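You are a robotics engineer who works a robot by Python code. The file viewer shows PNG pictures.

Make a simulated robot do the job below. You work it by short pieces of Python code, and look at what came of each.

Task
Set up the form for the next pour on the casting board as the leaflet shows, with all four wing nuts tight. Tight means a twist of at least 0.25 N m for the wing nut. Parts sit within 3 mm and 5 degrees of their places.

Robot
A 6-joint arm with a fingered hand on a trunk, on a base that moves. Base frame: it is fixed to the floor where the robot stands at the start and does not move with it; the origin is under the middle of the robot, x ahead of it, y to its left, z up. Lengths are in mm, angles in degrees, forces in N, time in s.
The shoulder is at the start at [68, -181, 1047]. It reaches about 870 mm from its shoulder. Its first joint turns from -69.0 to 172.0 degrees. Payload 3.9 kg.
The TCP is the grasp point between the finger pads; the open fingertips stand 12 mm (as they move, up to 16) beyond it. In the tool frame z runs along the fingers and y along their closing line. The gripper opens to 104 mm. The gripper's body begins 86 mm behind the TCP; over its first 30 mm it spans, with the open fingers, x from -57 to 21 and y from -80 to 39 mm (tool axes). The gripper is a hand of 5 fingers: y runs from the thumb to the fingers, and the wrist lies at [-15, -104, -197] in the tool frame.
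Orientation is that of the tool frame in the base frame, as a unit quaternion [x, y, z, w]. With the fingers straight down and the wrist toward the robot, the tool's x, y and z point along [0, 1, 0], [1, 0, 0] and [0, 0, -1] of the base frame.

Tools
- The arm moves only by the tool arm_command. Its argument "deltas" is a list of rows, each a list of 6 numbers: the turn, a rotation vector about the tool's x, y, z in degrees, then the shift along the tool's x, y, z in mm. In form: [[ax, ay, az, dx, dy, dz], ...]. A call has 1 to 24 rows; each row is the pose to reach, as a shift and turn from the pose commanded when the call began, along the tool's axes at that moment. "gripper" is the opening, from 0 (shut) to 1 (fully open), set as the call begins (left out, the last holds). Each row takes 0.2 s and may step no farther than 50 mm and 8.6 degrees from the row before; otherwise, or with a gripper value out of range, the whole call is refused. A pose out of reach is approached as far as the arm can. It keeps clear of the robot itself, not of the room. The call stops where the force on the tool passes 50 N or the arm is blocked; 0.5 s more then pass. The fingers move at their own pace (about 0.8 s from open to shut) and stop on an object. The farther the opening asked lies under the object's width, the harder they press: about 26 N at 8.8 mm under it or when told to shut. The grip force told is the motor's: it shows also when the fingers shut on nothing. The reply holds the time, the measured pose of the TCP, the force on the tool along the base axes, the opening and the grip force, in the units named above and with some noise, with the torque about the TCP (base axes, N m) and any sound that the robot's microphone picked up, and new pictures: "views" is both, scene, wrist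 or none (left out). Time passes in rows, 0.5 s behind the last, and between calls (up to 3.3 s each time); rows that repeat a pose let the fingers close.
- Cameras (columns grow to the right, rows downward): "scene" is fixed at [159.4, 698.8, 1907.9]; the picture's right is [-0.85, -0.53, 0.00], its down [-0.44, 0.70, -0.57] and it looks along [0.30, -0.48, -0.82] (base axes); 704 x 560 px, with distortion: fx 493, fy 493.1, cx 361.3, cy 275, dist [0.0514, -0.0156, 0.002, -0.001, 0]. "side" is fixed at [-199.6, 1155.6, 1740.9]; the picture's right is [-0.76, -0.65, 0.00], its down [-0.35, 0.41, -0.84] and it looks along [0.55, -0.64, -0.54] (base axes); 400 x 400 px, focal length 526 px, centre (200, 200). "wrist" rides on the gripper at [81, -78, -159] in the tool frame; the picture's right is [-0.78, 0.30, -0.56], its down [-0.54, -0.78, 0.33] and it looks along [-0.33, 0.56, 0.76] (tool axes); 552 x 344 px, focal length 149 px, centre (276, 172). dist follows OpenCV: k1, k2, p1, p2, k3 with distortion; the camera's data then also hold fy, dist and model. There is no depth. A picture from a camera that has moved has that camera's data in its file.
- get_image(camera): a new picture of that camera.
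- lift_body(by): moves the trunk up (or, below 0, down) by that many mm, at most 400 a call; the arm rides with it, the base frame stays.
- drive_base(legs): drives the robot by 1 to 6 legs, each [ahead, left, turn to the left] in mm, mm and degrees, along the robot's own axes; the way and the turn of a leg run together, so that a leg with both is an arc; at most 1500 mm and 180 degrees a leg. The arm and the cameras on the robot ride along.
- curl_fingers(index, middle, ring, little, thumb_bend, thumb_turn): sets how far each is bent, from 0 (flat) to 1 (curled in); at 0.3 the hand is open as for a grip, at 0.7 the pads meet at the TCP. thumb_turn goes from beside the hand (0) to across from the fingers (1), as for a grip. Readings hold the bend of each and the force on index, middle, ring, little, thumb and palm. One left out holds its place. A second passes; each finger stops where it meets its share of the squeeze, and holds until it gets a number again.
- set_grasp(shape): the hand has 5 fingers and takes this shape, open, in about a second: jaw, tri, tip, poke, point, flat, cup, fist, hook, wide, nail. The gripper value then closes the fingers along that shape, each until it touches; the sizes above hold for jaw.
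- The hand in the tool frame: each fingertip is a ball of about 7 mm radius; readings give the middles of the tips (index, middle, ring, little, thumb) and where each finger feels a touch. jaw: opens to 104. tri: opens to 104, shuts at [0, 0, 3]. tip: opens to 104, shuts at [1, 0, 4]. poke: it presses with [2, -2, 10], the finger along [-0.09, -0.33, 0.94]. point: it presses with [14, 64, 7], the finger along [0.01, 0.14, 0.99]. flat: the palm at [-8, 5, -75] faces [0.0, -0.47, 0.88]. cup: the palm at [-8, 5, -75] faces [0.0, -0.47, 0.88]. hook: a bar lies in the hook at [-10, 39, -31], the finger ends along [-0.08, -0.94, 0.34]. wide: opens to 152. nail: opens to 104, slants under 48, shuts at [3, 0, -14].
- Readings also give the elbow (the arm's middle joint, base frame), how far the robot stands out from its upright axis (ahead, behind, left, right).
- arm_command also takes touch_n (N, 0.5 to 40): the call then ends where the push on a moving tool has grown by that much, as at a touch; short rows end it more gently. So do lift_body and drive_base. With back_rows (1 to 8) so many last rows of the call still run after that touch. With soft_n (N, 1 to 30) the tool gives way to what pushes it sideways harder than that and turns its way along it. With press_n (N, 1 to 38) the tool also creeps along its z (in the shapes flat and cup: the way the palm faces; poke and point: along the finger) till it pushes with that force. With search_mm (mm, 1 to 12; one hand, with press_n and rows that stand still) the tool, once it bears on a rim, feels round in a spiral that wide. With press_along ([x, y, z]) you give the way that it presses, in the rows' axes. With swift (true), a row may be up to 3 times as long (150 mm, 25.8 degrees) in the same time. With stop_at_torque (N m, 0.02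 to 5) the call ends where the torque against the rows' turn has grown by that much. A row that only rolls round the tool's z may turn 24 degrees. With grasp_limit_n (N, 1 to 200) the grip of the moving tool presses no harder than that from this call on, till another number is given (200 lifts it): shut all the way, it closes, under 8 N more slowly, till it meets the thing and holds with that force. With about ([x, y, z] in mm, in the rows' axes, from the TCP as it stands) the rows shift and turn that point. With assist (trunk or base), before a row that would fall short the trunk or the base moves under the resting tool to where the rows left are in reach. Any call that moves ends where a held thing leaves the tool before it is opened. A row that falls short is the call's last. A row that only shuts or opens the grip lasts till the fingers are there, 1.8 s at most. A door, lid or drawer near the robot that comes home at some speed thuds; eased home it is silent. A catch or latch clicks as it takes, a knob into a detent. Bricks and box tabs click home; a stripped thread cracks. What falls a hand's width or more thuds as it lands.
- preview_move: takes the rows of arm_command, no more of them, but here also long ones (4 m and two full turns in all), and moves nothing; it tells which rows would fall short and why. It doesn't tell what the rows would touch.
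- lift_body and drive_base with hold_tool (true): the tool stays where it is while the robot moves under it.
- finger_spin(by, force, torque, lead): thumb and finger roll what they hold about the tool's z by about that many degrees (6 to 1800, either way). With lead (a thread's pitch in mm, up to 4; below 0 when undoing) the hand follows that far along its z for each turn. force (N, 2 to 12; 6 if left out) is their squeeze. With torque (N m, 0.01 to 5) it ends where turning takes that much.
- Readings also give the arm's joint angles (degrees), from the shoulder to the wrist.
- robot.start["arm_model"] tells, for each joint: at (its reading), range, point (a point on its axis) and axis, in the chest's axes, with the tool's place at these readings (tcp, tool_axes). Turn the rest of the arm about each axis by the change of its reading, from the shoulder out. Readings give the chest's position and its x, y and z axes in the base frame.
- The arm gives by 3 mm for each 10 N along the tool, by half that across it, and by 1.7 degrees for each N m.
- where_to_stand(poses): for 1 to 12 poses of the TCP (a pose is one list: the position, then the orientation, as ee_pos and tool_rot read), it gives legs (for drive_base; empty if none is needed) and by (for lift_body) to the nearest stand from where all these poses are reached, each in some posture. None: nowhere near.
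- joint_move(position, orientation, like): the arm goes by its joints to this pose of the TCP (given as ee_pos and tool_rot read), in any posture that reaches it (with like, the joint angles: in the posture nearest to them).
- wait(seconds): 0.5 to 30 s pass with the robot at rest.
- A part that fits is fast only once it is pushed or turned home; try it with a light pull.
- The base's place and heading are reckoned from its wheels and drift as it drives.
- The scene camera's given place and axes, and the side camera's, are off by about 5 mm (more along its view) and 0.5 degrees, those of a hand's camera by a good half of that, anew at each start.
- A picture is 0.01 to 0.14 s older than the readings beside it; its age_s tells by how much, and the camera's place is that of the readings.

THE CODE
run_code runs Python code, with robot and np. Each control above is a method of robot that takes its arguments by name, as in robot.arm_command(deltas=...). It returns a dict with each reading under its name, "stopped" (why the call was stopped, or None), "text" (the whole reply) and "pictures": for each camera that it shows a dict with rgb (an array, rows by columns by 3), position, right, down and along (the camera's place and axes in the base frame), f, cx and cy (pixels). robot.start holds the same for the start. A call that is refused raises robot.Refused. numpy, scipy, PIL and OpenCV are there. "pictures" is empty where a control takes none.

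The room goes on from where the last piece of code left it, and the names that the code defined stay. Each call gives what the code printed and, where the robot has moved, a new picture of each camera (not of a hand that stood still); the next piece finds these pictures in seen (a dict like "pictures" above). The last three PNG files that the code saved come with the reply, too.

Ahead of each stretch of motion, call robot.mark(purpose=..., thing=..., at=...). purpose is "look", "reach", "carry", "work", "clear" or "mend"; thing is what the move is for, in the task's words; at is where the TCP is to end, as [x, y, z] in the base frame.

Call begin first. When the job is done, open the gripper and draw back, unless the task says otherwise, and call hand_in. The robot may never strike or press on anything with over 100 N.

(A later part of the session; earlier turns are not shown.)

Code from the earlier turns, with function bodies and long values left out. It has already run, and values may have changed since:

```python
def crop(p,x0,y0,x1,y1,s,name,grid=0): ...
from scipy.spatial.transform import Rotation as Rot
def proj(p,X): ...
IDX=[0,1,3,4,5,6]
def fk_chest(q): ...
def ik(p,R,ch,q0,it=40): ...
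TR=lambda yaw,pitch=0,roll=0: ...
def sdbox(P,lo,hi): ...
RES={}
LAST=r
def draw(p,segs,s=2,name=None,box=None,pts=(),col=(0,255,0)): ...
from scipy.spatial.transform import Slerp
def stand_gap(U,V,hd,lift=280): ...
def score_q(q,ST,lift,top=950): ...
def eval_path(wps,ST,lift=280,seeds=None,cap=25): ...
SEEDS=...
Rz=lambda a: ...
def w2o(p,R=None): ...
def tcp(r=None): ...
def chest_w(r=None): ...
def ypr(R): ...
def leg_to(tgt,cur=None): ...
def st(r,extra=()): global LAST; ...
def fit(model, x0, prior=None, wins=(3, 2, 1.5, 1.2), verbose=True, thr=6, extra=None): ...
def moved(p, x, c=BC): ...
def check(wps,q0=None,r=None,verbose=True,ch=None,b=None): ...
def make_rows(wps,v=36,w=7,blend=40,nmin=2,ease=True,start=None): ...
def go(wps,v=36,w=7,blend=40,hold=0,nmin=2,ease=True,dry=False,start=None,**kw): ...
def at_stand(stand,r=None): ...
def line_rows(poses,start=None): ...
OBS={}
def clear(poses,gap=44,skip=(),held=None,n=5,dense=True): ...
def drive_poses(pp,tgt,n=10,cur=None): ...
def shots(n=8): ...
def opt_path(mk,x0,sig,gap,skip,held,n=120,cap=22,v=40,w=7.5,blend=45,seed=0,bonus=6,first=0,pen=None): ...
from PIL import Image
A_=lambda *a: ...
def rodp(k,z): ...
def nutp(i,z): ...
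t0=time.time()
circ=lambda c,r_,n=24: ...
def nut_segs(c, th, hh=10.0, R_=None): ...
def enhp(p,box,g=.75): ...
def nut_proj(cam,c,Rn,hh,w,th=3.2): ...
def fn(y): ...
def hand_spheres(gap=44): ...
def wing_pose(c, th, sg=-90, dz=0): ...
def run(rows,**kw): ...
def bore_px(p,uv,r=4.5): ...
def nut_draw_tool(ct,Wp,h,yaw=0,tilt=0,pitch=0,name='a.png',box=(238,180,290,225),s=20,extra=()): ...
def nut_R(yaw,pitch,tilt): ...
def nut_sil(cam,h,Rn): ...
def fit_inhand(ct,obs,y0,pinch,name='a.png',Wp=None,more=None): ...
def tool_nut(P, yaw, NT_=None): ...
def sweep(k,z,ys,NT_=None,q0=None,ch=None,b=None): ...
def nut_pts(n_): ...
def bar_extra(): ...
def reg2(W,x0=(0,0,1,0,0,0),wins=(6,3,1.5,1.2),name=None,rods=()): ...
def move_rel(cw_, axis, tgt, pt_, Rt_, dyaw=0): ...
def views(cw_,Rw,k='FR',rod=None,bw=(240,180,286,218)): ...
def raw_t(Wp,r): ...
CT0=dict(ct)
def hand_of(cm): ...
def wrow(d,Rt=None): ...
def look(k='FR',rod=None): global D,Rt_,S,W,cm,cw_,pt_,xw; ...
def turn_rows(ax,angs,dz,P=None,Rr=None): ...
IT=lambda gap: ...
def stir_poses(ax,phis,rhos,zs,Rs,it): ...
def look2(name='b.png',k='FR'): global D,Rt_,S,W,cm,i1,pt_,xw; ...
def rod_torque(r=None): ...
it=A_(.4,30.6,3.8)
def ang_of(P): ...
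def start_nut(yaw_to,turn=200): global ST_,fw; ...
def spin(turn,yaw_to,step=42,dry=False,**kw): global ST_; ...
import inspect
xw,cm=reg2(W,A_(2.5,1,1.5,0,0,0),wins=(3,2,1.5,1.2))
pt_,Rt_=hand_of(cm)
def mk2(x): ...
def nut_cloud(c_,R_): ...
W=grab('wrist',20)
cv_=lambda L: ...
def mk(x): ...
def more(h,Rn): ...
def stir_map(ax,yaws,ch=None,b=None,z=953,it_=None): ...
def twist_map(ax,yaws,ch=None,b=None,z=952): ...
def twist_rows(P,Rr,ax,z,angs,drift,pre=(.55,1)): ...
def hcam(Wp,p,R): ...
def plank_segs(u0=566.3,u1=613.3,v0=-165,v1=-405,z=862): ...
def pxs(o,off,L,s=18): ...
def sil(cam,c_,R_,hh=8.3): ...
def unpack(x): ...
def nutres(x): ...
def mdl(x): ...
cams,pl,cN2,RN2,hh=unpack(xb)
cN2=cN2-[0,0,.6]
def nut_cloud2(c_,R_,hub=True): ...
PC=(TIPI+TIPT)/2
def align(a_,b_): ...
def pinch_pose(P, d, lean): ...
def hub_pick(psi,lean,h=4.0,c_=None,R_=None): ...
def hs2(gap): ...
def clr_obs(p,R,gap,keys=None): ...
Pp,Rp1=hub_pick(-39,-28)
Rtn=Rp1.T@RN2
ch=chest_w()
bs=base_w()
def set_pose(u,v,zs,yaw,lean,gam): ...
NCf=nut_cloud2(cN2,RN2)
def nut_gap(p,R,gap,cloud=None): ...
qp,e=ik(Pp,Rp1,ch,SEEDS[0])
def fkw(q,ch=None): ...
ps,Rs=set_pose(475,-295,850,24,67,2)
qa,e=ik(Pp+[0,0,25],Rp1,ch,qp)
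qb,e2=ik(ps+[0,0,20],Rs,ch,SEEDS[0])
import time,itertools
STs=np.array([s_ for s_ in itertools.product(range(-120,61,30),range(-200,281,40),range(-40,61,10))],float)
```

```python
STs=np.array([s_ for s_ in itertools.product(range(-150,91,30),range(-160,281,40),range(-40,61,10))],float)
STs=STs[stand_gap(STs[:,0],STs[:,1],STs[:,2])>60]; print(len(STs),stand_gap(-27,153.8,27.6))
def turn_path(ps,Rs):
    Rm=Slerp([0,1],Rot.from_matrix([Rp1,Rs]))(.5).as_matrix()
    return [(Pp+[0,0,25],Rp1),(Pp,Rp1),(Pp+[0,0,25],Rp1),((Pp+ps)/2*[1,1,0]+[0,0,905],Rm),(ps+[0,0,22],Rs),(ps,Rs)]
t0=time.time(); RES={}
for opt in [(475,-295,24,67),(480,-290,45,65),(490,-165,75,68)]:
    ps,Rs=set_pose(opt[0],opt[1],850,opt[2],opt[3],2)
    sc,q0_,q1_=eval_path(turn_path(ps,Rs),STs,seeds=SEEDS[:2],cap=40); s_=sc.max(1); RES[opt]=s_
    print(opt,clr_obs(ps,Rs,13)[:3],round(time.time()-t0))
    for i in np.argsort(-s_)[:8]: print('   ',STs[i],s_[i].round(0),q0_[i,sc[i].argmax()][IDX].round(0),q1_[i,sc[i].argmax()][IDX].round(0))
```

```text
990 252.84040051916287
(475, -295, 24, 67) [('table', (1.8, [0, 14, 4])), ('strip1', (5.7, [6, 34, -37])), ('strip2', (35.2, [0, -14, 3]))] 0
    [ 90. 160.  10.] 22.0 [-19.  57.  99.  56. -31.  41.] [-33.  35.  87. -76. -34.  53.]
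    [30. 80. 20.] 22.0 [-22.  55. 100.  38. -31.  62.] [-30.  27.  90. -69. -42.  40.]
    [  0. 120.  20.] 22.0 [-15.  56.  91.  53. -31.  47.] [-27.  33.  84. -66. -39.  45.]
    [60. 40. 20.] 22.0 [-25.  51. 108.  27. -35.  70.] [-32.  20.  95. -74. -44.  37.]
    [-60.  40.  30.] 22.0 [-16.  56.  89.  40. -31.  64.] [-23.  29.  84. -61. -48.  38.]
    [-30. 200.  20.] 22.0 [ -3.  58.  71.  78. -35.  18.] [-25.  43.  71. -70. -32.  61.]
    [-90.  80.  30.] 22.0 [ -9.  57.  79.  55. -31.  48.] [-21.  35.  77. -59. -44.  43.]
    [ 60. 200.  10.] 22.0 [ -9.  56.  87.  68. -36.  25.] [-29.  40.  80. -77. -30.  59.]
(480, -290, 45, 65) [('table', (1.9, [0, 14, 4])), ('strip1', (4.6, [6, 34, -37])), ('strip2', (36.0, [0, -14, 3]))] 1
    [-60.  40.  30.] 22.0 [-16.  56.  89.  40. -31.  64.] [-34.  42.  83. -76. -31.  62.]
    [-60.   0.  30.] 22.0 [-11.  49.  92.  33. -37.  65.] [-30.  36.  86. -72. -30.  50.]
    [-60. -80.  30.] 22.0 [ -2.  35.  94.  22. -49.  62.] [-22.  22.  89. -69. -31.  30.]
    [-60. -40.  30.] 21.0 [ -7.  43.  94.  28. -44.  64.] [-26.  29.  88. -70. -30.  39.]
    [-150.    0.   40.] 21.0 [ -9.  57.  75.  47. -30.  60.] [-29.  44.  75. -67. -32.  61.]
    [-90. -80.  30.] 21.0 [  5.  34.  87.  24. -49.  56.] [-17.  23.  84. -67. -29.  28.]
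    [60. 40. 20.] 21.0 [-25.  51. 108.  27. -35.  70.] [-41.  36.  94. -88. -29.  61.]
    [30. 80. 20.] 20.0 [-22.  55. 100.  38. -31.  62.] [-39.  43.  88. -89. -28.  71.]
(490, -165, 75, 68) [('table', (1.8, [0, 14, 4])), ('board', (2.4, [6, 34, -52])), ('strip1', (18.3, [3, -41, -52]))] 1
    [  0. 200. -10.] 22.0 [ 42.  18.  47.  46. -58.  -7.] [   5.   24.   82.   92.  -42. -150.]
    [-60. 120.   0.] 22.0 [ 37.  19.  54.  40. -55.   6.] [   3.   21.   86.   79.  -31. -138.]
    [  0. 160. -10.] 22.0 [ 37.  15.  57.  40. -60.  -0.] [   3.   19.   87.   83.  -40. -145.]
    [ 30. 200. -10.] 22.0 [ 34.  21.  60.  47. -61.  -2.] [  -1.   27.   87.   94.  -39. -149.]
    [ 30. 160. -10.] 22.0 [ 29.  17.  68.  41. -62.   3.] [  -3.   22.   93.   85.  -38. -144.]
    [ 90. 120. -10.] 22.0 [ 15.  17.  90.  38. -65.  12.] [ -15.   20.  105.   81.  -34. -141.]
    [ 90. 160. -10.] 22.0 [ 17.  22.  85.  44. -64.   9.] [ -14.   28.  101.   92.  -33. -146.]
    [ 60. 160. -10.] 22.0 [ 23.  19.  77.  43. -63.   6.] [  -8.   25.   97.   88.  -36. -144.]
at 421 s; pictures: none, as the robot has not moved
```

```python
STs=np.array([s_ for s_ in itertools.product(range(-150,121,20),range(80,401,20),range(-20,61,5))],float)
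STs=STs[stand_gap(STs[:,0],STs[:,1],STs[:,2])>60]; print(len(STs))
rec=np.full(len(STs),-99.); recopt=[None]*len(STs)
for opt in [(475,-295,24,67),(480,-290,45,65),(500,-290,70,68),(470,-175,60,60),(500,-180,90,68)]:
    ps,Rs=set_pose(opt[0],opt[1],850,opt[2],opt[3],2)
    s_=eval_path(turn_path(ps,Rs),STs,seeds=SEEDS[:2],cap=40)[0].max(1)
    for i in np.where(s_>rec)[0]: rec[i]=s_[i]; recopt[i]=opt
ok=rec>10; S2=STs[ok]; r2=rec[ok]; o2=[o for o,k in zip(recopt,ok) if k]; print(len(S2))
axL=rodp('NL',952)
ys=np.arange(-60,151,10); tw=np.zeros((len(S2),len(ys)))
for j,yw in enumerate(ys): tw[:,j]=eval_path([(axL,TR(yw)),(axL,TR(yw+9))],S2,seeds=SEEDS[:2],cap=40)[0].max(1)
def longest(m):
    best=(0,0,0);i=0
    while i<len(m):
        j=i
        while j<len(m) and m[j]: j+=1
        if j-i>best[0]: best=(j-i,i,j)
        i=j+1
    return best
stir=np.zeros((len(S2),8)); sy=[-10,10,30,50,70,90,110,130]
for j,yw in enumerate(sy): stir[:,j]=eval_path(stir_poses(axL,np.arange(0,361,60.),[22]*7,[953]*7,[TR(yw)]*7,it),S2,seeds=SEEDS[:2],cap=40)[0].max(1)
out=[]
for i in range(len(S2)):
    n,a_,b_=longest(tw[i]>8)
    if n>=9 and stir[i].max()>8: out.append((n*10,r2[i],S2[i].tolist(),o2[i],(ys[a_],ys[a_]+n*10),[y_ for y_,s_ in zip(sy,stir[i]) if s_>8]))
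out.sort(key=lambda o:-(o[0]+2*o[1]))
for o in out[:25]: print(o)
```

```text
4012
709
(180, np.float64(11.439136021547267), [-150.0, 100.0, 40.0], (475, -295, 24, 67), (np.int64(-60), np.int64(120)), [30, 50, 70, 90, 110])
(130, np.float64(19.91119547655679), [-150.0, 140.0, 35.0], (475, -295, 24, 67), (np.int64(-10), np.int64(120)), [30, 50, 70, 90, 110])
(140, np.float64(13.806006643277456), [-150.0, 80.0, 40.0], (475, -295, 24, 67), (np.int64(0), np.int64(140)), [30, 50, 70, 90, 110])
(120, np.float64(21.59317911372716), [-150.0, 100.0, 35.0], (475, -295, 24, 67), (np.int64(10), np.int64(130)), [30, 50, 70, 90, 110])
(120, np.float64(21.591812613448383), [-150.0, 120.0, 35.0], (475, -295, 24, 67), (np.int64(10), np.int64(130)), [30, 50, 70, 90, 110])
(140, np.float64(10.404389307289424), [-130.0, 180.0, 35.0], (475, -295, 24, 67), (np.int64(-20), np.int64(120)), [10, 30, 50, 70, 90, 110])
(130, np.float64(12.585134197662061), [-130.0, 160.0, 35.0], (475, -295, 24, 67), (np.int64(-10), np.int64(120)), [10, 30, 50, 70, 90, 110])
(110, np.float64(21.5923427007383), [-150.0, 80.0, 35.0], (475, -295, 24, 67), (np.int64(20), np.int64(130)), [50, 70, 90, 110])
(100, np.float64(21.58391876555629), [-150.0, 120.0, 30.0], (475, -295, 24, 67), (np.int64(20), np.int64(120)), [50, 70, 90, 110])
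(110, np.float64(15.047623408368565), [-130.0, 140.0, 35.0], (475, -295, 24, 67), (np.int64(10), np.int64(120)), [30, 50, 70, 90, 110])
(100, np.float64(19.182114113597482), [-130.0, 100.0, 35.0], (475, -295, 24, 67), (np.int64(20), np.int64(120)), [50, 70, 90, 110])
(100, np.float64(18.32906429044798), [-110.0, 180.0, 30.0], (475, -295, 24, 67), (np.int64(10), np.int64(110)), [30, 50, 70, 90, 110])
(100, np.float64(17.25090424365621), [-130.0, 120.0, 35.0], (475, -295, 24, 67), (np.int64(20), np.int64(120)), [30, 50, 70, 90, 110])
(90, np.float64(21.589524276696125), [-130.0, 120.0, 30.0], (475, -295, 24, 67), (np.int64(30), np.int64(120)), [50, 70, 90, 110])
(90, np.float64(21.589423541486894), [-130.0, 100.0, 30.0], (475, -295, 24, 67), (np.int64(40), np.int64(130)), [50, 70, 90, 110])
(90, np.float64(21.588042361752855), [-130.0, 140.0, 30.0], (475, -295, 24, 67), (np.int64(30), np.int64(120)), [50, 70, 90, 110])
(90, np.float64(21.587348545076566), [-150.0, 100.0, 30.0], (475, -295, 24, 67), (np.int64(30), np.int64(120)), [50, 70, 90])
(90, np.float64(21.585759414107883), [-130.0, 140.0, 25.0], (475, -295, 24, 67), (np.int64(40), np.int64(130)), [50, 70, 90, 110])
(90, np.float64(21.578175960171166), [-130.0, 160.0, 30.0], (475, -295, 24, 67), (np.int64(20), np.int64(110)), [30, 50, 70, 90, 110])
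(90, np.float64(20.62583321341858), [-130.0, 80.0, 35.0], (475, -295, 24, 67), (np.int64(30), np.int64(120)), [50, 70, 90, 110])
(90, np.float64(20.357914812702063), [-110.0, 160.0, 30.0], (475, -295, 24, 67), (np.int64(20), np.int64(110)), [30, 50, 70, 90, 110])
(100, np.float64(13.39282575503411), [-70.0, 240.0, 25.0], (475, -295, 24, 67), (np.int64(10), np.int64(110)), [30, 50, 70, 90])
(100, np.float64(11.131611925193411), [-110.0, 120.0, 35.0], (475, -295, 24, 67), (np.int64(20), np.int64(120)), [30, 50, 70, 90, 110])
(90, np.float64(15.81402103303217), [-70.0, 220.0, 25.0], (475, -295, 24, 67), (np.int64(20), np.int64(110)), [30, 50, 70, 90])
(100, np.float64(10.354644724103828), [-90.0, 200.0, 30.0], (475, -295, 24, 67), (np.int64(10), np.int64(110)), [30, 50, 70, 90, 110])
at 421 s; pictures: none, as the robot has not moved
```

```python
STs=np.array([s_ for s_ in itertools.product(range(-250,-109,15),range(40,241,15),np.arange(27.5,55,2.5))],float); print(len(STs))
rec=np.full(len(STs),-99.); recopt=[None]*len(STs)
for opt in [(475,-295,24,67),(465,-295,15,67),(480,-290,35,66),(480,-290,45,65)]:
    ps,Rs=set_pose(opt[0],opt[1],850,opt[2],opt[3],2)
    s_=eval_path(turn_path(ps,Rs),STs,seeds=SEEDS[:2],cap=40)[0].max(1)
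    for i in np.where(s_>rec+.5)[0]: rec[i]=s_[i]; recopt[i]=opt
ok=rec>13; S2=STs[ok]; r2=rec[ok]; o2=[o for o,k in zip(recopt,ok) if k]; print(len(S2))
tw=np.zeros((len(S2),len(ys)))
for j,yw in enumerate(ys): tw[:,j]=eval_path([(axL,TR(yw)),(axL,TR(yw+9))],S2,seeds=SEEDS[:2],cap=40)[0].max(1)
stir=np.zeros((len(S2),8))
for j,yw in enumerate(sy): stir[:,j]=eval_path(stir_poses(axL,np.arange(0,361,60.),[22]*7,[953]*7,[TR(yw)]*7,it),S2,seeds=SEEDS[:2],cap=40)[0].max(1)
out=[]
for i in range(len(S2)):
    n,a_,b_=longest(tw[i]>8)
    if n>=12 and stir[i].max()>8: out.append((n*10,round(r2[i]),S2[i].tolist(),o2[i],(int(ys[a_]),int(ys[a_]+n*10)),[y_ for y_,s_ in zip(sy,stir[i]) if s_>8]))
out.sort(key=lambda o:-(o[0]+3*o[1]))
for o in out[:25]: print(o)
```

```text
1540
228
(190, 22, [-160.0, 85.0, 37.5], (475, -295, 24, 67), (-60, 130), [30, 50, 70, 90, 110])
(190, 22, [-160.0, 130.0, 35.0], (475, -295, 24, 67), (-60, 130), [30, 50, 70, 90, 110])
(190, 21, [-160.0, 100.0, 37.5], (475, -295, 24, 67), (-60, 130), [30, 50, 70, 90, 110])
(190, 19, [-175.0, 115.0, 40.0], (465, -295, 15, 67), (-60, 130), [10, 30, 50, 70, 90, 110])
(190, 19, [-160.0, 55.0, 40.0], (475, -295, 24, 67), (-60, 130), [30, 50, 70, 90, 110])
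(190, 19, [-160.0, 115.0, 37.5], (475, -295, 24, 67), (-60, 130), [30, 50, 70, 90, 110])
(190, 19, [-160.0, 130.0, 37.5], (465, -295, 15, 67), (-60, 130), [10, 30, 50, 70, 90, 110])
(180, 22, [-175.0, 55.0, 40.0], (475, -295, 24, 67), (-60, 120), [30, 50, 70, 90])
(180, 22, [-175.0, 70.0, 37.5], (475, -295, 24, 67), (-60, 120), [30, 50, 70, 90])
(180, 22, [-175.0, 85.0, 37.5], (475, -295, 24, 67), (-60, 120), [30, 50, 70, 90])
(180, 22, [-175.0, 100.0, 37.5], (475, -295, 24, 67), (-60, 120), [30, 50, 70, 90])
(200, 15, [-160.0, 115.0, 40.0], (465, -295, 15, 67), (-60, 140), [10, 30, 50, 70, 90, 110])
(190, 18, [-160.0, 70.0, 40.0], (475, -295, 24, 67), (-60, 130), [30, 50, 70, 90, 110])
(180, 21, [-175.0, 70.0, 40.0], (475, -295, 24, 67), (-60, 120), [30, 50, 70, 90])
(190, 17, [-160.0, 85.0, 40.0], (465, -295, 15, 67), (-60, 130), [30, 50, 70, 90, 110])
(180, 20, [-175.0, 85.0, 40.0], (475, -295, 24, 67), (-60, 120), [10, 30, 50, 70, 90])
(180, 20, [-160.0, 40.0, 40.0], (475, -295, 24, 67), (-60, 120), [30, 50, 70, 90, 110])
(190, 16, [-160.0, 100.0, 40.0], (465, -295, 15, 67), (-60, 130), [10, 30, 50, 70, 90, 110])
(180, 19, [-190.0, 85.0, 42.5], (465, -295, 15, 67), (-60, 120), [-10, 10, 30, 50, 70, 90])
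(180, 19, [-175.0, 100.0, 40.0], (465, -295, 15, 67), (-60, 120), [10, 30, 50, 70, 90, 110])
(170, 22, [-190.0, 40.0, 40.0], (475, -295, 24, 67), (-60, 110), [30, 50, 70, 90])
(170, 22, [-190.0, 55.0, 40.0], (475, -295, 24, 67), (-60, 110), [30, 50, 70, 90])
(170, 22, [-190.0, 70.0, 37.5], (475, -295, 24, 67), (-60, 110), [30, 50, 70, 90])
(170, 22, [-190.0, 70.0, 40.0], (475, -295, 24, 67), (-60, 110), [10, 30, 50, 70, 90])
(170, 22, [-175.0, 40.0, 35.0], (475, -295, 24, 67), (-60, 110), [50, 70, 90])
at 421 s; pictures: none, as the robot has not moved
```

```python
STN=(-160,102,37.3); leg=leg_to(STN); print(leg)
ps,Rs=set_pose(475,-295,850,24,67,2)
chN=at_stand(STN); bN=np.array(STN,float)
qp,e=ik(Pp+[0,0,25],Rp1,chN,SEEDS[0]); qs=check(turn_path(ps,Rs),q0=qp,ch=chN,b=bN); print(qs[::3][:,IDX].round(0))
print('wing pinch'); 
for th in (30,50,70,90,110):
    p,R=wing_pose(A_(476,-292,850),th); q,e=ik(p,R,chN,SEEDS[0]); print(th,q[IDX].round(0),round(e,1),score_q(q[None],bN[None],280)[0].round(0),clr_obs(p,R,22)[:2])
stir_map(axL[:2],range(-20,121,20),chN,bN); twist_map(axL[:2],range(-70,141,15),chN,bN)
```

```text
[-140.17308764806464, 27.650902264769787, 9.68363401539396]
  check: joint margin 37, self 161 mm, room 45 mm, |q6| 28 end q [-21.  43.  65. -55. -41.  53.]
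[[ -1.  60.  59.  77. -31.  25.]
 [ -5.  61.  63.  68. -29.  32.]
 [-15.  63.  72.  42. -28.  48.]
 [-22.  63.  77.  19. -32.  57.]
 [-24.  61.  80.   1. -38.  58.]
 [-24.  55.  79. -16. -42.  52.]
 [-24.  49.  75. -35. -44.  49.]
 [-21.  43.  65. -55. -41.  53.]]
wing pinch
30 [-17.  58.  77.  22. -69. 101.] 0.0 [ 46. 107.  33.  61.] [('table', (6.4, [0, 18, 4])), ('strip2', (20.3, [2, 24, -5]))]
50 [-30.  65.  80.  25. -49.  95.] 0.0 [ 36. 117.  34.  41.] [('table', (6.4, [0, 18, 4])), ('strip2', (22.2, [2, 24, -5]))]
70 [-66.  95.  67. -23.  -9. 172.] 85.6 [  0. 127.  50.   1.] [('table', (6.4, [0, 18, 4])), ('strip2', (23.8, [-26, 30, -24]))]
90 [-40.  72.  73.  47. -14.  52.] 0.0 [ 26. 122.  35.   6.] [('table', (6.4, [0, 18, 4])), ('strip2', (25.5, [-26, 30, -24]))]
110 [-66. 101.  76.  96.  22.  22.] 73.9 [  0. 125.  50.  14.] [('table', (6.4, [0, 18, 4])), ('strip2', (25.3, [0, -18, 3]))]
-20 err 0 ranges [6. 5. 9. 5. 3. 2.] score [ 19. -12.  80.  79.]
0 err 0 ranges [6. 6. 8. 6. 3. 1.] score [24. -7. 81. 74.]
20 err 0 ranges [6. 7. 8. 6. 3. 2.] score [32. 12. 78. 71.]
40 err 0 ranges [7. 7. 8. 6. 3. 4.] score [36. 34. 73. 68.]
60 err 0 ranges [8. 7. 9. 6. 3. 5.] score [36. 50. 70. 68.]
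80 err 0 ranges [ 8.  6. 11.  6.  2.  6.] score [31. 58. 70. 74.]
100 err 0 ranges [10.  5. 15.  6.  1.  8.] score [21. 63. 71. 86.]
120 err 3.5 ranges [19.  4. 34. 11.  8. 15.] score [ 8. 71. 78. 89.]
-70 [  43.   -0.   52.  -36. -104.  101.] 0.0 [11. 34. 73. 96.]
-55 [ 37.  -0.  62. -38. -99.  86.] 0.0 [16. 24. 74. 91.]
-40 [ 32.   0.  71. -35. -93.  72.] 0.0 [22. 14. 76. 85.]
-25 [ 28.   2.  79. -30. -87.  58.] 0.0 [25.  9. 77. 79.]
-10 [ 25.   4.  85. -22. -83.  44.] 0.0 [27.  8. 77. 75.]
5 [ 22.   8.  90. -11. -80.  30.] 0.0 [31. 14. 77. 72.]
20 [ 21.  12.  92.   2. -77.  17.] 0.0 [35. 24. 75. 69.]
35 [ 20.  17.  93.  16. -76.   3.] 0.0 [39. 33. 72. 68.]
50 [ 21.  22.  92.  29. -77. -12.] 0.0 [38. 42. 69. 69.]
65 [ 24.  25.  88.  42. -79. -27.] 0.0 [36. 50. 68. 71.]
80 [ 29.  26.  81.  51. -84. -43.] 0.0 [31. 55. 68. 76.]
95 [ 35.  26.  72.  56. -91. -60.] 0.0 [24. 60. 70. 83.]
110 [ 42.  24.  61.  56. -99. -77.] 0.0 [16. 65. 74. 91.]
125 [  52.   22.   45.   51. -104.  -96.] 0.0 [11. 72. 75. 96.]
140 [  67.   18.   17.   39. -102. -119.] 7.4 [ 2. 77. 76. 94.]
at 421 s; pictures: none, as the robot has not moved
```

```python
STs=np.array([s_ for s_ in itertools.product(range(-220,-89,15),range(40,241,20),np.arange(25,47,2.5))],float); print(len(STs))
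tw=np.zeros((len(STs),len(ys)))
for j,yw in enumerate(ys): tw[:,j]=eval_path([(axL,TR(yw)),(axL,TR(yw+9))],STs,seeds=SEEDS[:2],cap=40)[0].max(1)
win=np.array([longest(t>7)[0]*10 for t in tw]); S2=STs[win>=150]; tw2=tw[win>=150]; print(len(S2))
opts=[]
for u in (460,480,500,520):
  for v in (-280,-300,-175):
    for yaw in (-10,0,10,20,30,45,60,75):
        for lean in (68,64,60):
            ps,Rs=set_pose(u,v,850,yaw,lean,2); C,rad=hs2(13); P=ps+C@Rs.T; far=np.linalg.norm(C-PC,axis=1)>22; big=np.linalg.norm(C,axis=1)>90; ok=True
            for k,(c,Rb,h) in OBS.items():
                d_=sdbox((P-c)@Rb,-np.array(h),np.array(h))-rad
                if d_[far].min()<2.5 or d_[big].min()<10: ok=False;break
            if ok: opts.append((u,v,yaw,lean)); break
print(opts); out=[]
for opt in opts:
    ps,Rs=set_pose(opt[0],opt[1],850,opt[2],opt[3],2)
    s1=eval_path(turn_path(ps,Rs),S2,seeds=SEEDS[:2],cap=40)[0].max(1)
    if s1.max()<10: continue
    wp=lambda th,dz: (lambda p,R:(p+[0,0,dz],R))(*wing_pose(A_(opt[0],opt[1],850),th))
    s2=eval_path([wp(opt[2]+25,0),wp(opt[2]+25,35),wp(opt[2]+65,35),wp(opt[2]+65,0)],S2,seeds=SEEDS[:2],cap=40)[0].max(1)
    for i in np.where(np.minimum(s1,s2)>8)[0]:
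        n,a_,b_=longest(tw2[i]>7); out.append((round(min(s1[i],s2[i])),round(s1[i]),round(s2[i]),n*10,S2[i].tolist(),opt,int(ys[a_])))
out.sort(key=lambda o:-(o[0]*3+o[3]/2+o[5][3]*2))
for o in out[:25]: print(o)
```

```text
891
514
[(460, -280, 0, 60), (460, -280, 10, 64), (460, -280, 20, 60), (460, -280, 30, 60), (460, -280, 75, 60), (460, -300, 0, 60), (460, -300, 10, 68), (460, -300, 20, 68), (460, -300, 30, 68), (460, -300, 45, 68), (460, -300, 60, 68), (460, -300, 75, 68), (460, -175, 30, 60), (460, -175, 45, 60), (460, -175, 60, 68), (460, -175, 75, 68), (480, -280, 10, 64), (480, -280, 20, 60), (480, -280, 30, 60), (480, -280, 75, 60), (480, -300, 10, 68), (480, -300, 20, 68), (480, -300, 30, 68), (480, -300, 45, 68), (480, -300, 60, 68), (480, -300, 75, 68), (480, -175, 45, 60), (480, -175, 60, 64), (480, -175, 75, 68), (500, -280, 20, 60), (500, -280, 30, 60), (500, -280, 75, 60), (500, -300, 20, 68), (500, -300, 30, 68), (500, -300, 45, 68), (500, -300, 60, 68), (500, -300, 75, 68), (500, -175, 45, 60), (500, -175, 60, 64), (500, -175, 75, 68), (520, -280, 20, 60), (520, -280, 30, 60), (520, -280, 75, 60), (520, -300, 20, 60), (520, -300, 30, 68), (520, -300, 45, 68), (520, -300, 60, 68), (520, -300, 75, 68), (520, -175, 45, 60), (520, -175, 60, 64), (520, -175, 75, 68)]
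(22, 22, 23, 170, [-175.0, 60.0, 32.5], (460, -300, 20, 68), -60)
(22, 22, 25, 170, [-175.0, 60.0, 32.5], (480, -300, 30, 68), -60)
(22, 22, 24, 170, [-175.0, 80.0, 32.5], (480, -300, 30, 68), -60)
(22, 22, 26, 160, [-175.0, 40.0, 32.5], (460, -300, 20, 68), -60)
(22, 22, 31, 160, [-175.0, 60.0, 30.0], (460, -300, 20, 68), -60)
(22, 22, 35, 160, [-160.0, 60.0, 25.0], (460, -300, 20, 68), -60)
(22, 22, 27, 160, [-175.0, 60.0, 30.0], (460, -300, 30, 68), -60)
(22, 22, 23, 160, [-190.0, 60.0, 35.0], (480, -300, 30, 68), -60)
(22, 22, 28, 160, [-175.0, 40.0, 32.5], (480, -300, 30, 68), -60)
(17, 17, 17, 190, [-160.0, 120.0, 35.0], (500, -300, 30, 68), -60)
(21, 22, 21, 160, [-175.0, 40.0, 32.5], (460, -300, 30, 68), -60)
(21, 21, 35, 160, [-160.0, 60.0, 25.0], (460, -300, 30, 68), -60)
(21, 21, 31, 160, [-175.0, 60.0, 30.0], (480, -300, 30, 68), -60)
(19, 22, 19, 170, [-175.0, 80.0, 32.5], (460, -300, 20, 68), -60)
(19, 22, 19, 170, [-175.0, 40.0, 35.0], (480, -300, 30, 68), -60)
(22, 22, 23, 150, [-190.0, 40.0, 35.0], (460, -300, 20, 68), -50)
(22, 22, 32, 150, [-175.0, 40.0, 30.0], (460, -300, 20, 68), -50)
(22, 22, 32, 150, [-160.0, 40.0, 27.5], (460, -300, 20, 68), -50)
(22, 22, 29, 150, [-175.0, 40.0, 30.0], (460, -300, 30, 68), -50)
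(22, 22, 29, 150, [-160.0, 40.0, 27.5], (460, -300, 30, 68), -50)
(22, 22, 25, 150, [-190.0, 40.0, 35.0], (480, -300, 30, 68), -50)
(22, 22, 33, 150, [-175.0, 40.0, 30.0], (480, -300, 30, 68), -50)
(22, 22, 33, 150, [-160.0, 40.0, 27.5], (480, -300, 30, 68), -50)
(20, 20, 28, 160, [-175.0, 80.0, 30.0], (460, -300, 20, 68), -60)
(20, 20, 24, 160, [-175.0, 80.0, 30.0], (460, -300, 30, 68), -60)
at 421 s; pictures: none, as the robot has not moved
```

```python
STN=(-168,85,33); leg=leg_to(STN); print(leg)
p0,R0=tcp()
pre=[(p0,Rz(7)@R0),(p0,Rz(14)@R0),(p0+[0,0,3],Rz(20)@R0),(p0+[0,0,20],Rz(21)@R0),(p0+[0,0,40],Rz(21)@R0),(p0+[0,0,46],Rz(21)@R0)]
check([tcp()]+pre); dp=drive_poses(pre[-1],STN); clear(dp,24,(),n=4); print(dp[-1][0],ypr(dp[-1][1]))
robot.mark(purpose='clear',thing='wing nut on the near-right rod',at=w2o(pre[-1][0]).tolist())
run(line_rows(pre),gripper=0.24)
robot.mark(purpose='mend',thing='the wing nut that fell on its holder',at=w2o(Pp).tolist())
r=st(robot.drive_base(legs=[leg]))
```

```text
[-156.4870786450551, 11.711132596768167, 5.383634015393962]
  check: joint margin 12, self 72 mm, room 149 mm, |q6| 75 end q [-14.  46. 132.  21. -78.  42.]
  least gap of the base 253
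  clear: [('nutNR', 30, [0, 19, 4]), ('rodNR', 39, [0, 19, 4]), ('bar2', 52, [0, 19, 4]), ('wN', 63, [0, 19, 4])]
[339.61  -4.11 997.  ] [20.05 -0.41 -0.08]
stop: None | t 423.5 | tcp [467.8  15.1 998.5] ypr [13.79 -0.92 -0.08] | F [-0.1, 0.3, -0.7] M [0.01, 0.01, 0.02] | gap 25.6 grip 0.0 [0.0, 0.1, 0.0, 0.0, 0.0, 0.0] | q [-13.2, 43.3, 0.0, 132.5, 19.4, -80.6, 40.5] | base [-27.  153.8  27.6]
    joints allow a turn about the tool's z of : [70.0, -10.0]
stop: None | t 425.5 | tcp [337.6  -7.4 997.5] ypr [19.16 -0.98  0.06] | F [-0.1, 0.4, 0.0] M [0.01, -0.01, 0.02] | gap 25.6 grip 0.0 [0.0, 0.1, 0.0, 0.0, 0.0, 0.0] | q [-13.0, 43.1, 0.0, 132.5, 19.4, -80.7, 40.3] | base [-164.3   84.7   32.7]
at 425 s; pictures: scene, wrist, side
```

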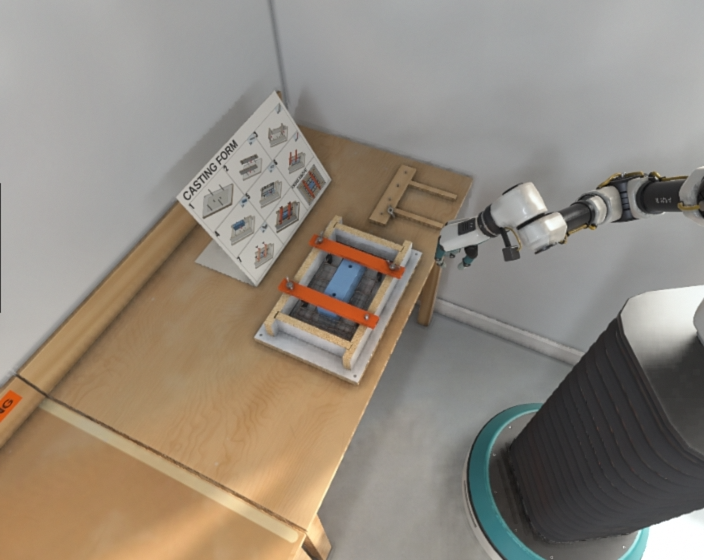

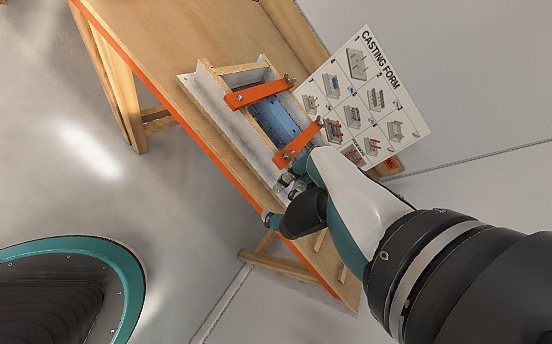

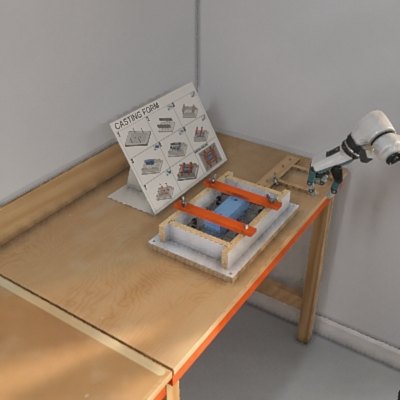

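```python
W,S,D=shots(16); xw,cm=reg2(W,A_(2.5,0,1.5,0,0,0),wins=(6,4,2,1.5,1.2),name='a.png'); pt_,Rt_=hand_of(cm); print(pt_,ypr(Rt_),tcp()[0])
```

```text
Traceback (most recent call last):
  File "code296", line 1, in <module>
    W,S,D=shots(16); xw,cm=reg2(W,A_(2.5,0,1.5,0,0,0),wins=(6,4,2,1.5,1.2),name='a.png'); pt_,Rt_=hand_of(cm); print(pt_,ypr(Rt_),tcp()[0])
                           ~~~~^^^^^^^^^^^^^^^^^^^^^^^^^^^^^^^^^^^^^^^^^^^^^^^^^^^^^^^^^
  File "code212", line 4, in reg2
    P0=tcp()[0]; cw=wcam(W); sg,kd=form_extra(); sg=BSEG+sg; kd=BKIND+kd
                                   ~~~~~~~~~~^^
  File "code62", line 7, in form_extra
    b_=wall_segs(*w_)
TypeError: <lambda>() takes 2 positional arguments but 260 were given
at 425 s; pictures: none, as the robot has not moved
```

```python
import linecache
WN=(np.array([472.4,90.6,922.7]),Rz(90-.52))
import ast,types,dis
assigned={}
for k_,v_ in list(linecache.cache.items()):
    if str(k_).startswith('code') and str(k_)[4:].isdigit() and int(str(k_)[4:])>=240 and len(v_)>2:
        try: co=compile(''.join(v_[2]),'x','exec')
        except Exception: continue
        for ins in dis.get_instructions(co):
            if ins.opname in('STORE_NAME','STORE_GLOBAL'): assigned.setdefault(ins.argval,k_)
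def gl(co):
    s_={i.argval for i in dis.get_instructions(co) if i.opname=='LOAD_GLOBAL'}
    for c in co.co_consts:
        if isinstance(c,types.CodeType): s_|=gl(c)
    return s_
for n_,f_ in list(globals().items()):
    if isinstance(f_,types.FunctionType) and f_.__code__.co_filename.startswith('code') and int(f_.__code__.co_filename[4:])<240:
        h_=gl(f_.__code__)&set(assigned)
        if h_-{'W','S','D','xw','cm','pt_','Rt_','cw_','NT','AX','ROD','ST_'}: print(n_,h_)
xw,cm=reg2(W,A_(2.5,0,1.5,0,0,0),wins=(6,4,2,1.5,1.2),name='a.png'); pt_,Rt_=hand_of(cm); print(pt_,ypr(Rt_),tcp()[0])
```

```text
add {'OB'}
form_extra {'WN'}
fn {'D', 'S', 'obs'}
reg [ 0.04  1.43 -0.27  0.18 -0.08  0.28]
[339.86  -5.16 998.97] [19.47 -0.77 -0.3 ] [337.56  -7.39 997.5 ]
at 425 s; pictures: a.png
```

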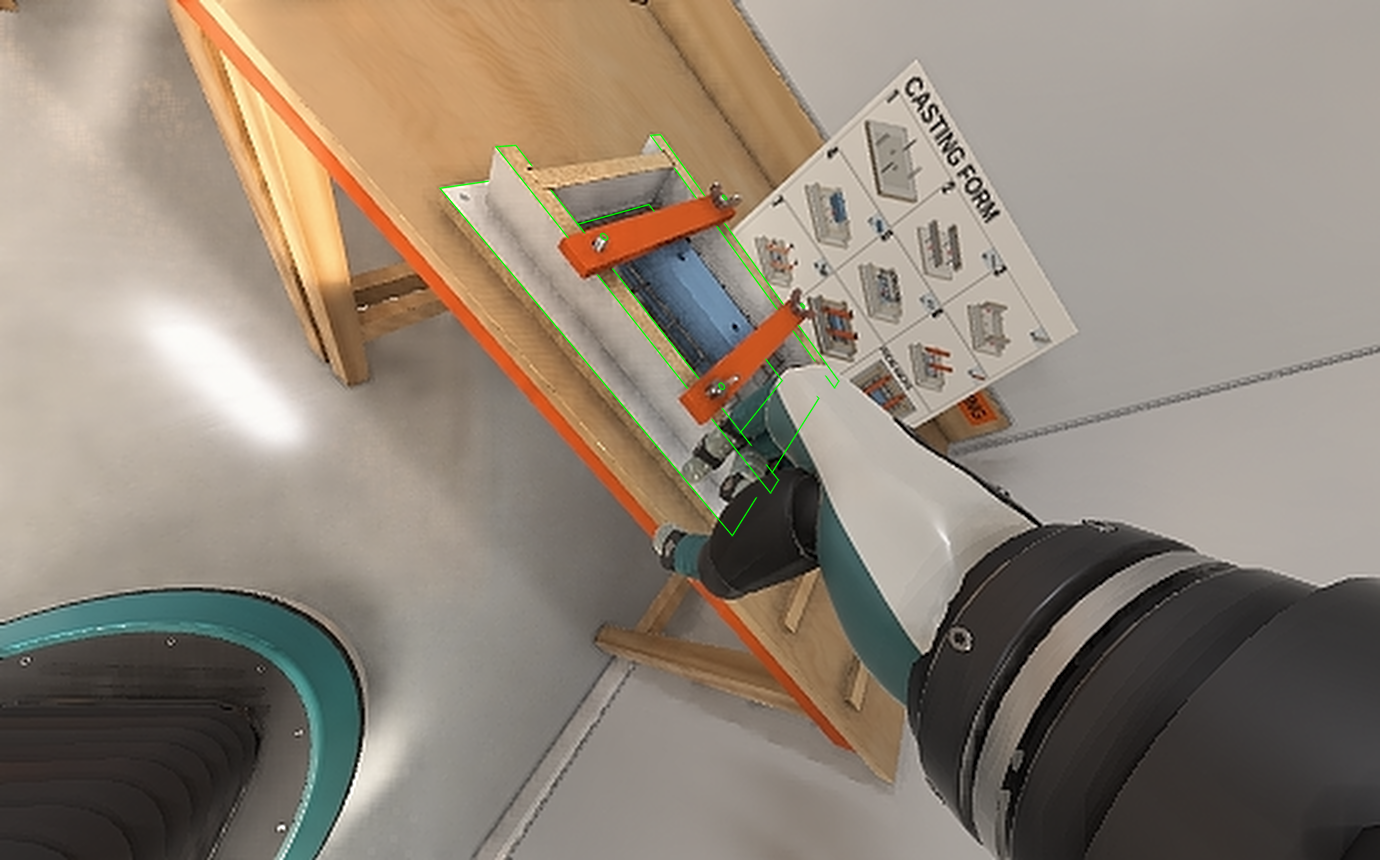

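```python
offH=A_(3.8,.5,1.6); Ph=Pp+[0,0,24]-offH; Rh=Rz(-.35)@Rp1
p0,R0=tcp(); sl=Slerp([0,1],Rot.from_matrix([R0,Rh]))
def mk(x): return [(A_(x[0],x[1],x[2]),Rz(x[6])@sl(np.clip(x[3],0,1)).as_matrix()),(Ph+[x[4],x[5],35],Rh),(Ph,Rh)]
wps=opt_path(mk,[450,-130,975,.55,-25,5,0],[20,20,10,.1,8,6,6],25,('plank','peg1','peg2','table','strip1'),None,n=100,cap=28,blend=45,v=40,w=7)
rows,poses=make_rows(wps,40,7,45); clear([tcp()]+poses,25,(),n=5); qs=check([tcp()]+poses); print(np.abs(np.diff(qs,axis=0)).max())
for p,R in poses: print(p.round(0),ypr(R).round(0))
```

```text
[456.25 -99.88 964.23   0.52 -21.16  10.48  -3.38] (np.float64(11.9), (np.float64(31.98124214238367), 'wN'), 10)
  clear: [('peg1', 23, [0, 20, 4]), ('plank', 23, [0, 20, 4]), ('peg2', 27, [-26, 30, -24]), ('strip1', 30, [0, -20, 3]), ('wN', 32, [0, 20, 4])]
  check: joint margin 12, self 164 mm, room 67 mm, |q6| 35 end q [ 13.  51.  56.  63. -38.  24.]
8.498437314608488
[354. -20. 993.] [16.  1. -1.]
[384. -44. 984.] [11.  5. -1.]
[414. -67. 976.] [ 6.  9. -2.]
[444. -91. 967.] [ 1. 12. -2.]
[ 471. -118.  959.] [-4. 16. -2.]
[ 496. -146.  950.] [-7. 20. -1.]
[ 521. -175.  941.] [-11.  24.  -0.]
[ 546. -201.  926.] [-15.  27.   1.]
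[ 561. -211.  906.] [-15.  28.   1.]
[ 567. -214.  897.] [-15.  28.   1.]
at 425 s; pictures: none, as the robot has not moved
```

```python
go(wps,v=36,w=7,blend=45)
W,S,D=shots(20); Wp1,rp1=W,LAST
p,R=tcp(); c_=hcam(W,p+offH,Rz(.35)@R)
PLS=plank_segs(566.3+pl[0],613.3+pl[1],-165+pl[2])
b=(220,150,320,250); e=enhp(c_,b)
Image.fromarray(np.hstack([crop(e,*b,9,None,10),draw(e,PLS+nut_segs(cN2,0,9,RN2)+sum([circ(nutp(i,869.3),2.5,10) for i in (1,2,3,4)],[]),9,None,box=b)])).save('a.png')
```

```text
check: joint margin 12, self 164 mm, room 67 mm, |q6| 35 end q [ 13.  51.  56.  63. -38.  24.]
stop: None | t 428.8 | tcp [ 568.2 -214.   898.6] ypr [-15.51  27.91   1.03] | F [0.3, -0.1, -0.1] M [-0.02, 0.01, 0.0] | gap 25.6 grip 0.1 [0.0, 0.0, 0.0, 0.1, 0.0, 0.0] | q [10.7, 52.2, 0.0, 58.9, 61.8, -37.6, 27.4] | base [-164.1   84.8   32.7]
    joints allow a turn about the tool's z of : [70.0, -10.0]
at 429 s; pictures: scene, wrist, side, a.png
```

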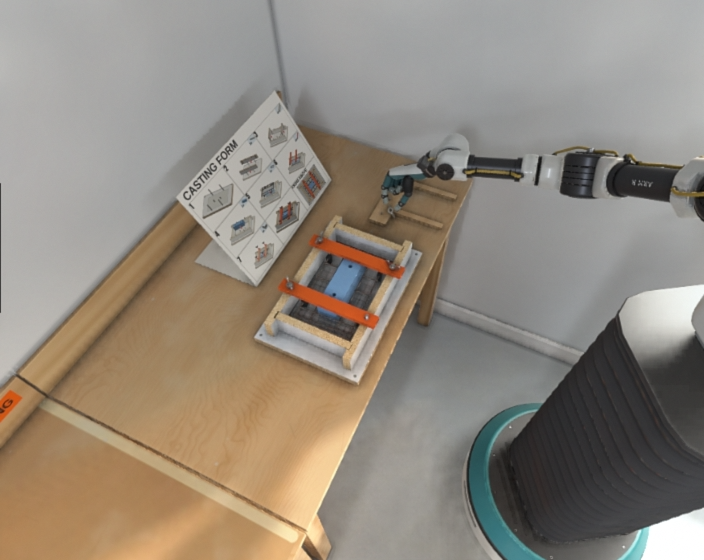

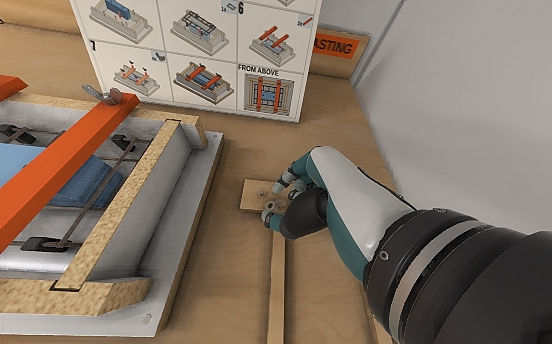

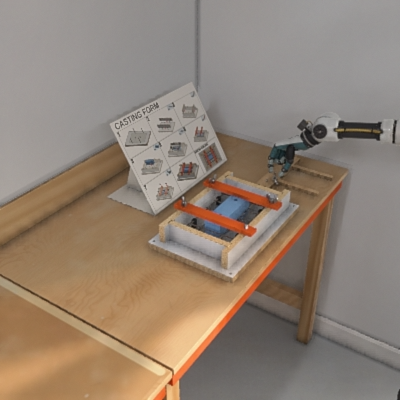

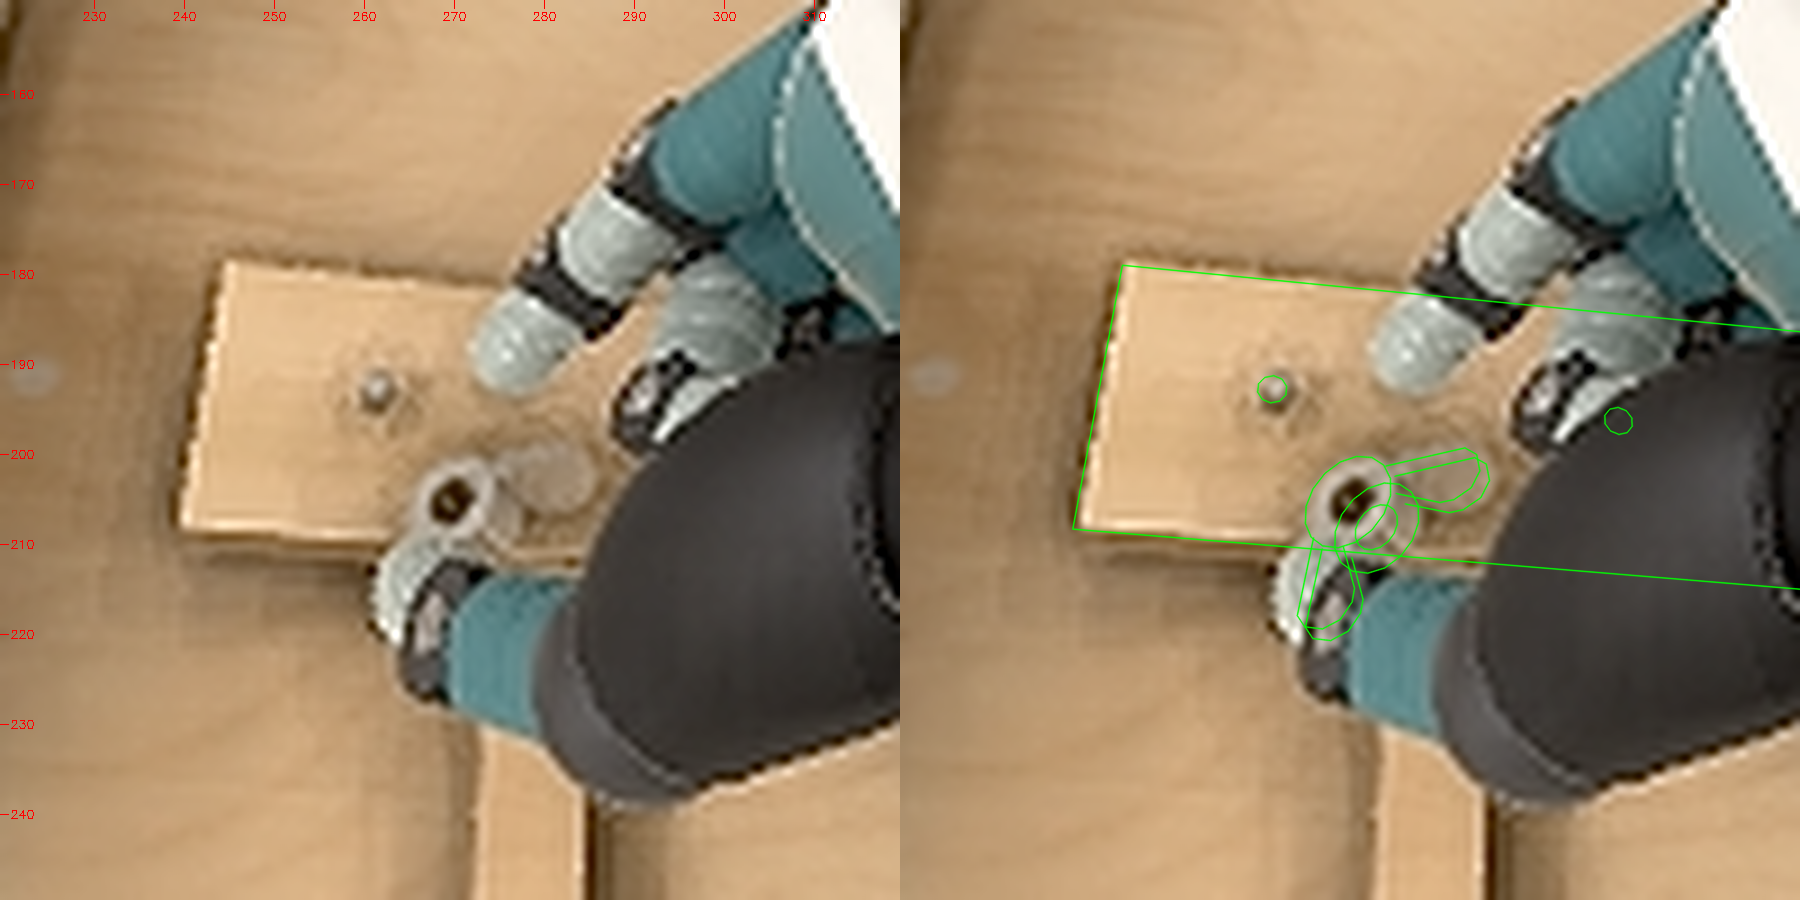

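```python
xw,cm=reg2(W,A_(1,1,0,0,0,.3),wins=(4,2,1.5,1.2)); pb,Rb_=hand_of(cm); print('by board',pb,ypr(Rb_))
def reg_holder(W,c0,pts,z0,sz=.7,segs=None):
    P0=hand_of(c0)[0]; sg=[(PLS[0][0],PLS[0][0]+(PLS[0][1]-PLS[0][0])*.12),(PLS[1][0],PLS[1][0]+(PLS[1][1]-PLS[1][0])*.2),PLS[2]] if segs is None else segs
    md=lambda x:[dict(cam=moved(c0,x,P0),segs=sg,kind='edge',thr=4,sig=1.,pts=pts)]
    x=fit(md,np.zeros(6),wins=(2.5,1.5),extra=lambda x:np.r_[x[:2]/4,(P0[2]+x[2]-z0)/sz,x[3:]/.15]); return moved(c0,x,P0)
uvb=bore_px(W,(269.7,205.3),r=3.6); print(uvb)
cmh=reg_holder(W,cm,[(cN2,uvb,.2),(nutp(1,869.3),A_(261.6,192.6),.5)],pb[2]); pt_,Rt_=hand_of(cmh); print(pt_,ypr(Rt_))
b=(254,184,294,224); e=enhp(cmh,b)
Image.fromarray(np.hstack([crop(e,*b,22,None,5),draw(e,PLS+nut_segs(cN2,0,9,RN2)+circ(cN2,0.1,4)+circ(nutp(1,869.3),2.5,10),22,None,box=b)])).save('a.png')
print(LAST['fingertips'])
```

```text
reg [ 0.97  0.86  1.22 -0.1  -0.41 -0.08]
by board [ 569.46 -211.79  899.73] [-15.28  27.88   0.61]
[269.86 205.31]
x [ 1.99 -0.77 -0.08 -0.01  0.01  0.01] sd [0.47 0.25 0.67 0.15 0.15 0.15]
   edges [(0, 9, -0.02), (1, 14, -0.11), (2, 14, -0.1)]
   pts [[0.01, -0.45], [-0.25, -0.07]]
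[ 571.45 -212.56  899.65] [-15.27  27.86   0.62]
[[0.8, 19.0, 3.0], [-8.1, -4.4, -46.9], [-25.0, -6.8, -55.5], [-35.5, -7.5, -62.1], [0.1, -20.7, 3.5]]
at 429 s; pictures: a.png
```

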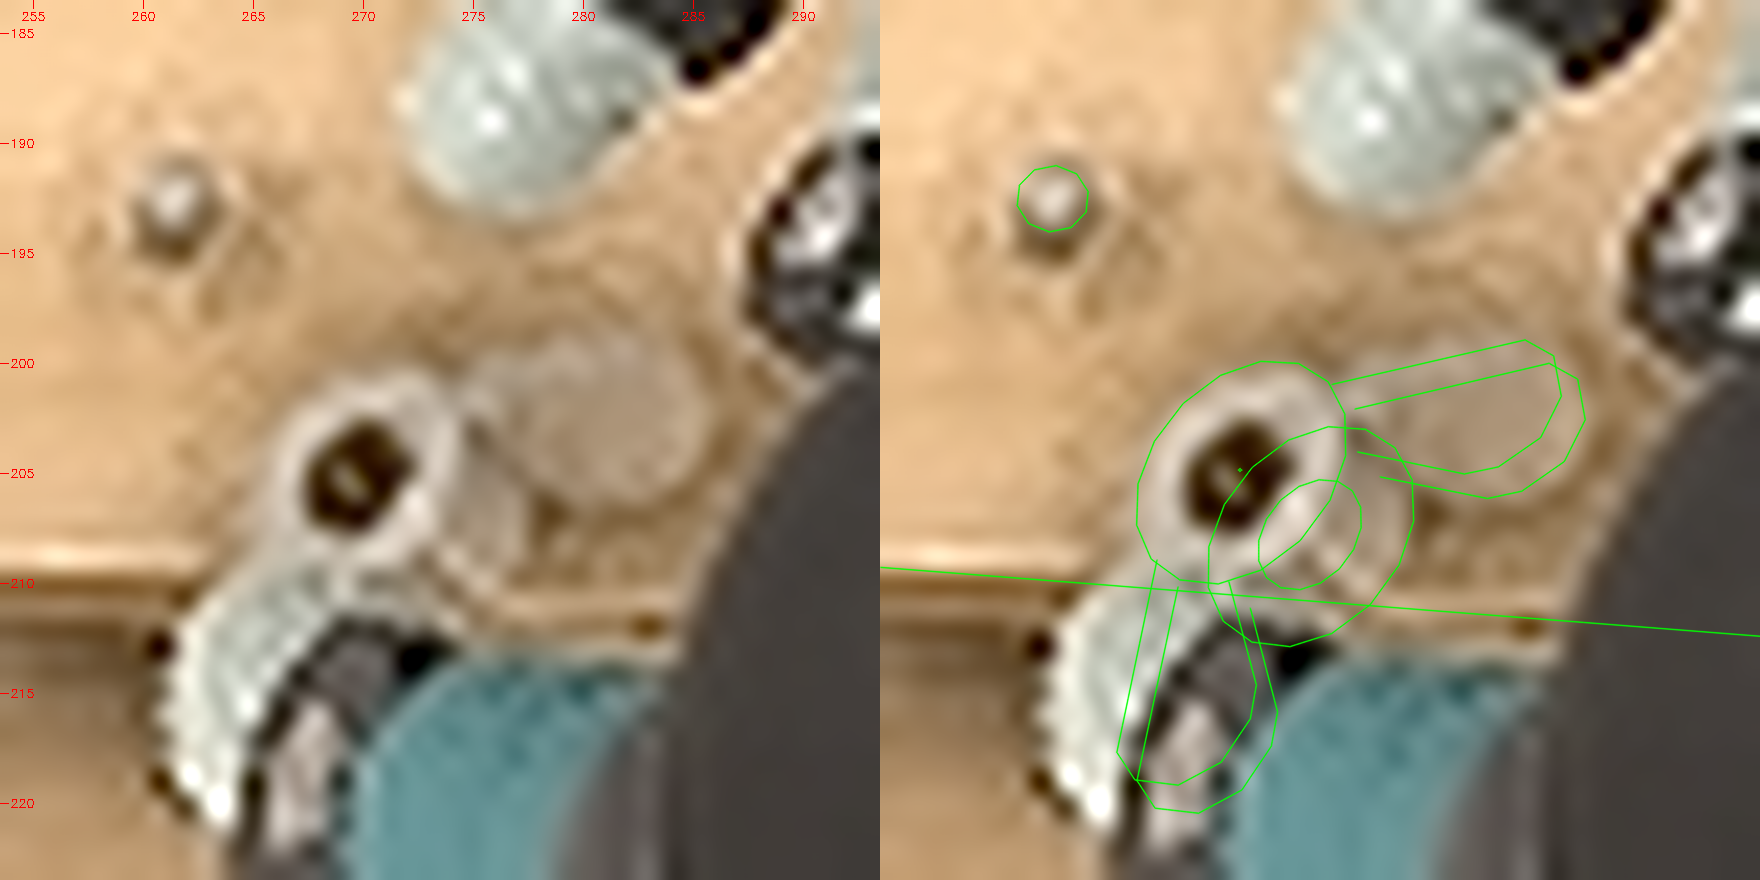

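```python
print(proj(CT0,[[.8,19,3.3],[0,-20.7,3.2]]))
cN2=cN2+[-.5,0,-.2]; Pp,Rp1=hub_pick(-39,-28); d_=Pp-pt_; print(d_)
rows=[wrow(d_*[min(1,3*u),min(1,3*u),u]) for u in (.18,.38,.58,.76,.9,1)]
r=run(rows,touch_n=2.5,ok=True,extra=('fingertips','touch'))
W,S,D=shots(20); Wp2,rp2=W,LAST
xw,cm=reg2(W,xw,wins=(4,2,1.5,1.2)); pb,Rb_=hand_of(cm); print('by board',pb,ypr(Rb_))
c0=hcam(W,pb+[2,-.8,0],Rb_)
b=(250,178,298,226); e=enhp(c0,b)
Image.fromarray(np.hstack([crop(e,*b,19,None,5),draw(e,PLS+nut_segs(cN2,0,9,RN2)+circ(cN2,0.1,4)+circ(nutp(1,869.3),2.5,10),19,None,box=b)])).save('a.png')
```

```text
[[276.57 186.77]
 [267.58 214.19]]
[ -0.91  -1.17 -25.64]
stop: stopped in row 6: the force on the tool changed by as much as was asked; the commanded pose now lies on the row's line, as far along as the tool got | t 430.8 | tcp [ 568.6 -213.8  874.3] ypr [-15.51  27.91   1.03] | F [0.0, 0.0, 1.0] M [-0.03, -0.07, 0.0] | gap 26.8 grip 0.1 [1.4, 0.0, 0.0, 0.0, 0.0, 0.0] | q [14.1, 49.5, 0.0, 52.7, 63.2, -36.4, 21.0] | base [-164.1   84.8   32.7]
    fingertips : [[0.8, 19.0, 3.0], [-8.1, -4.4, -46.9], [-25.0, -6.8, -55.5], [-35.5, -7.5, -62.1], [0.1, -20.7, 3.5]]
    touch : [[-4.4, 20.0, 10.9], None, None, None, None]
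    joints allow a turn about the tool's z of : [60.0, 0.0]
    stopped in row 6 : the force on the tool changed by as much as was asked; the commanded pose now lies on the row's line, as far along as the tool got
reg [ 1.78 -0.11  1.65  0.19  0.38  0.27]
by board [ 569.53 -213.24  876.43] [-15.35  27.97   1.4 ]
at 431 s; pictures: scene, wrist, side, a.png
```

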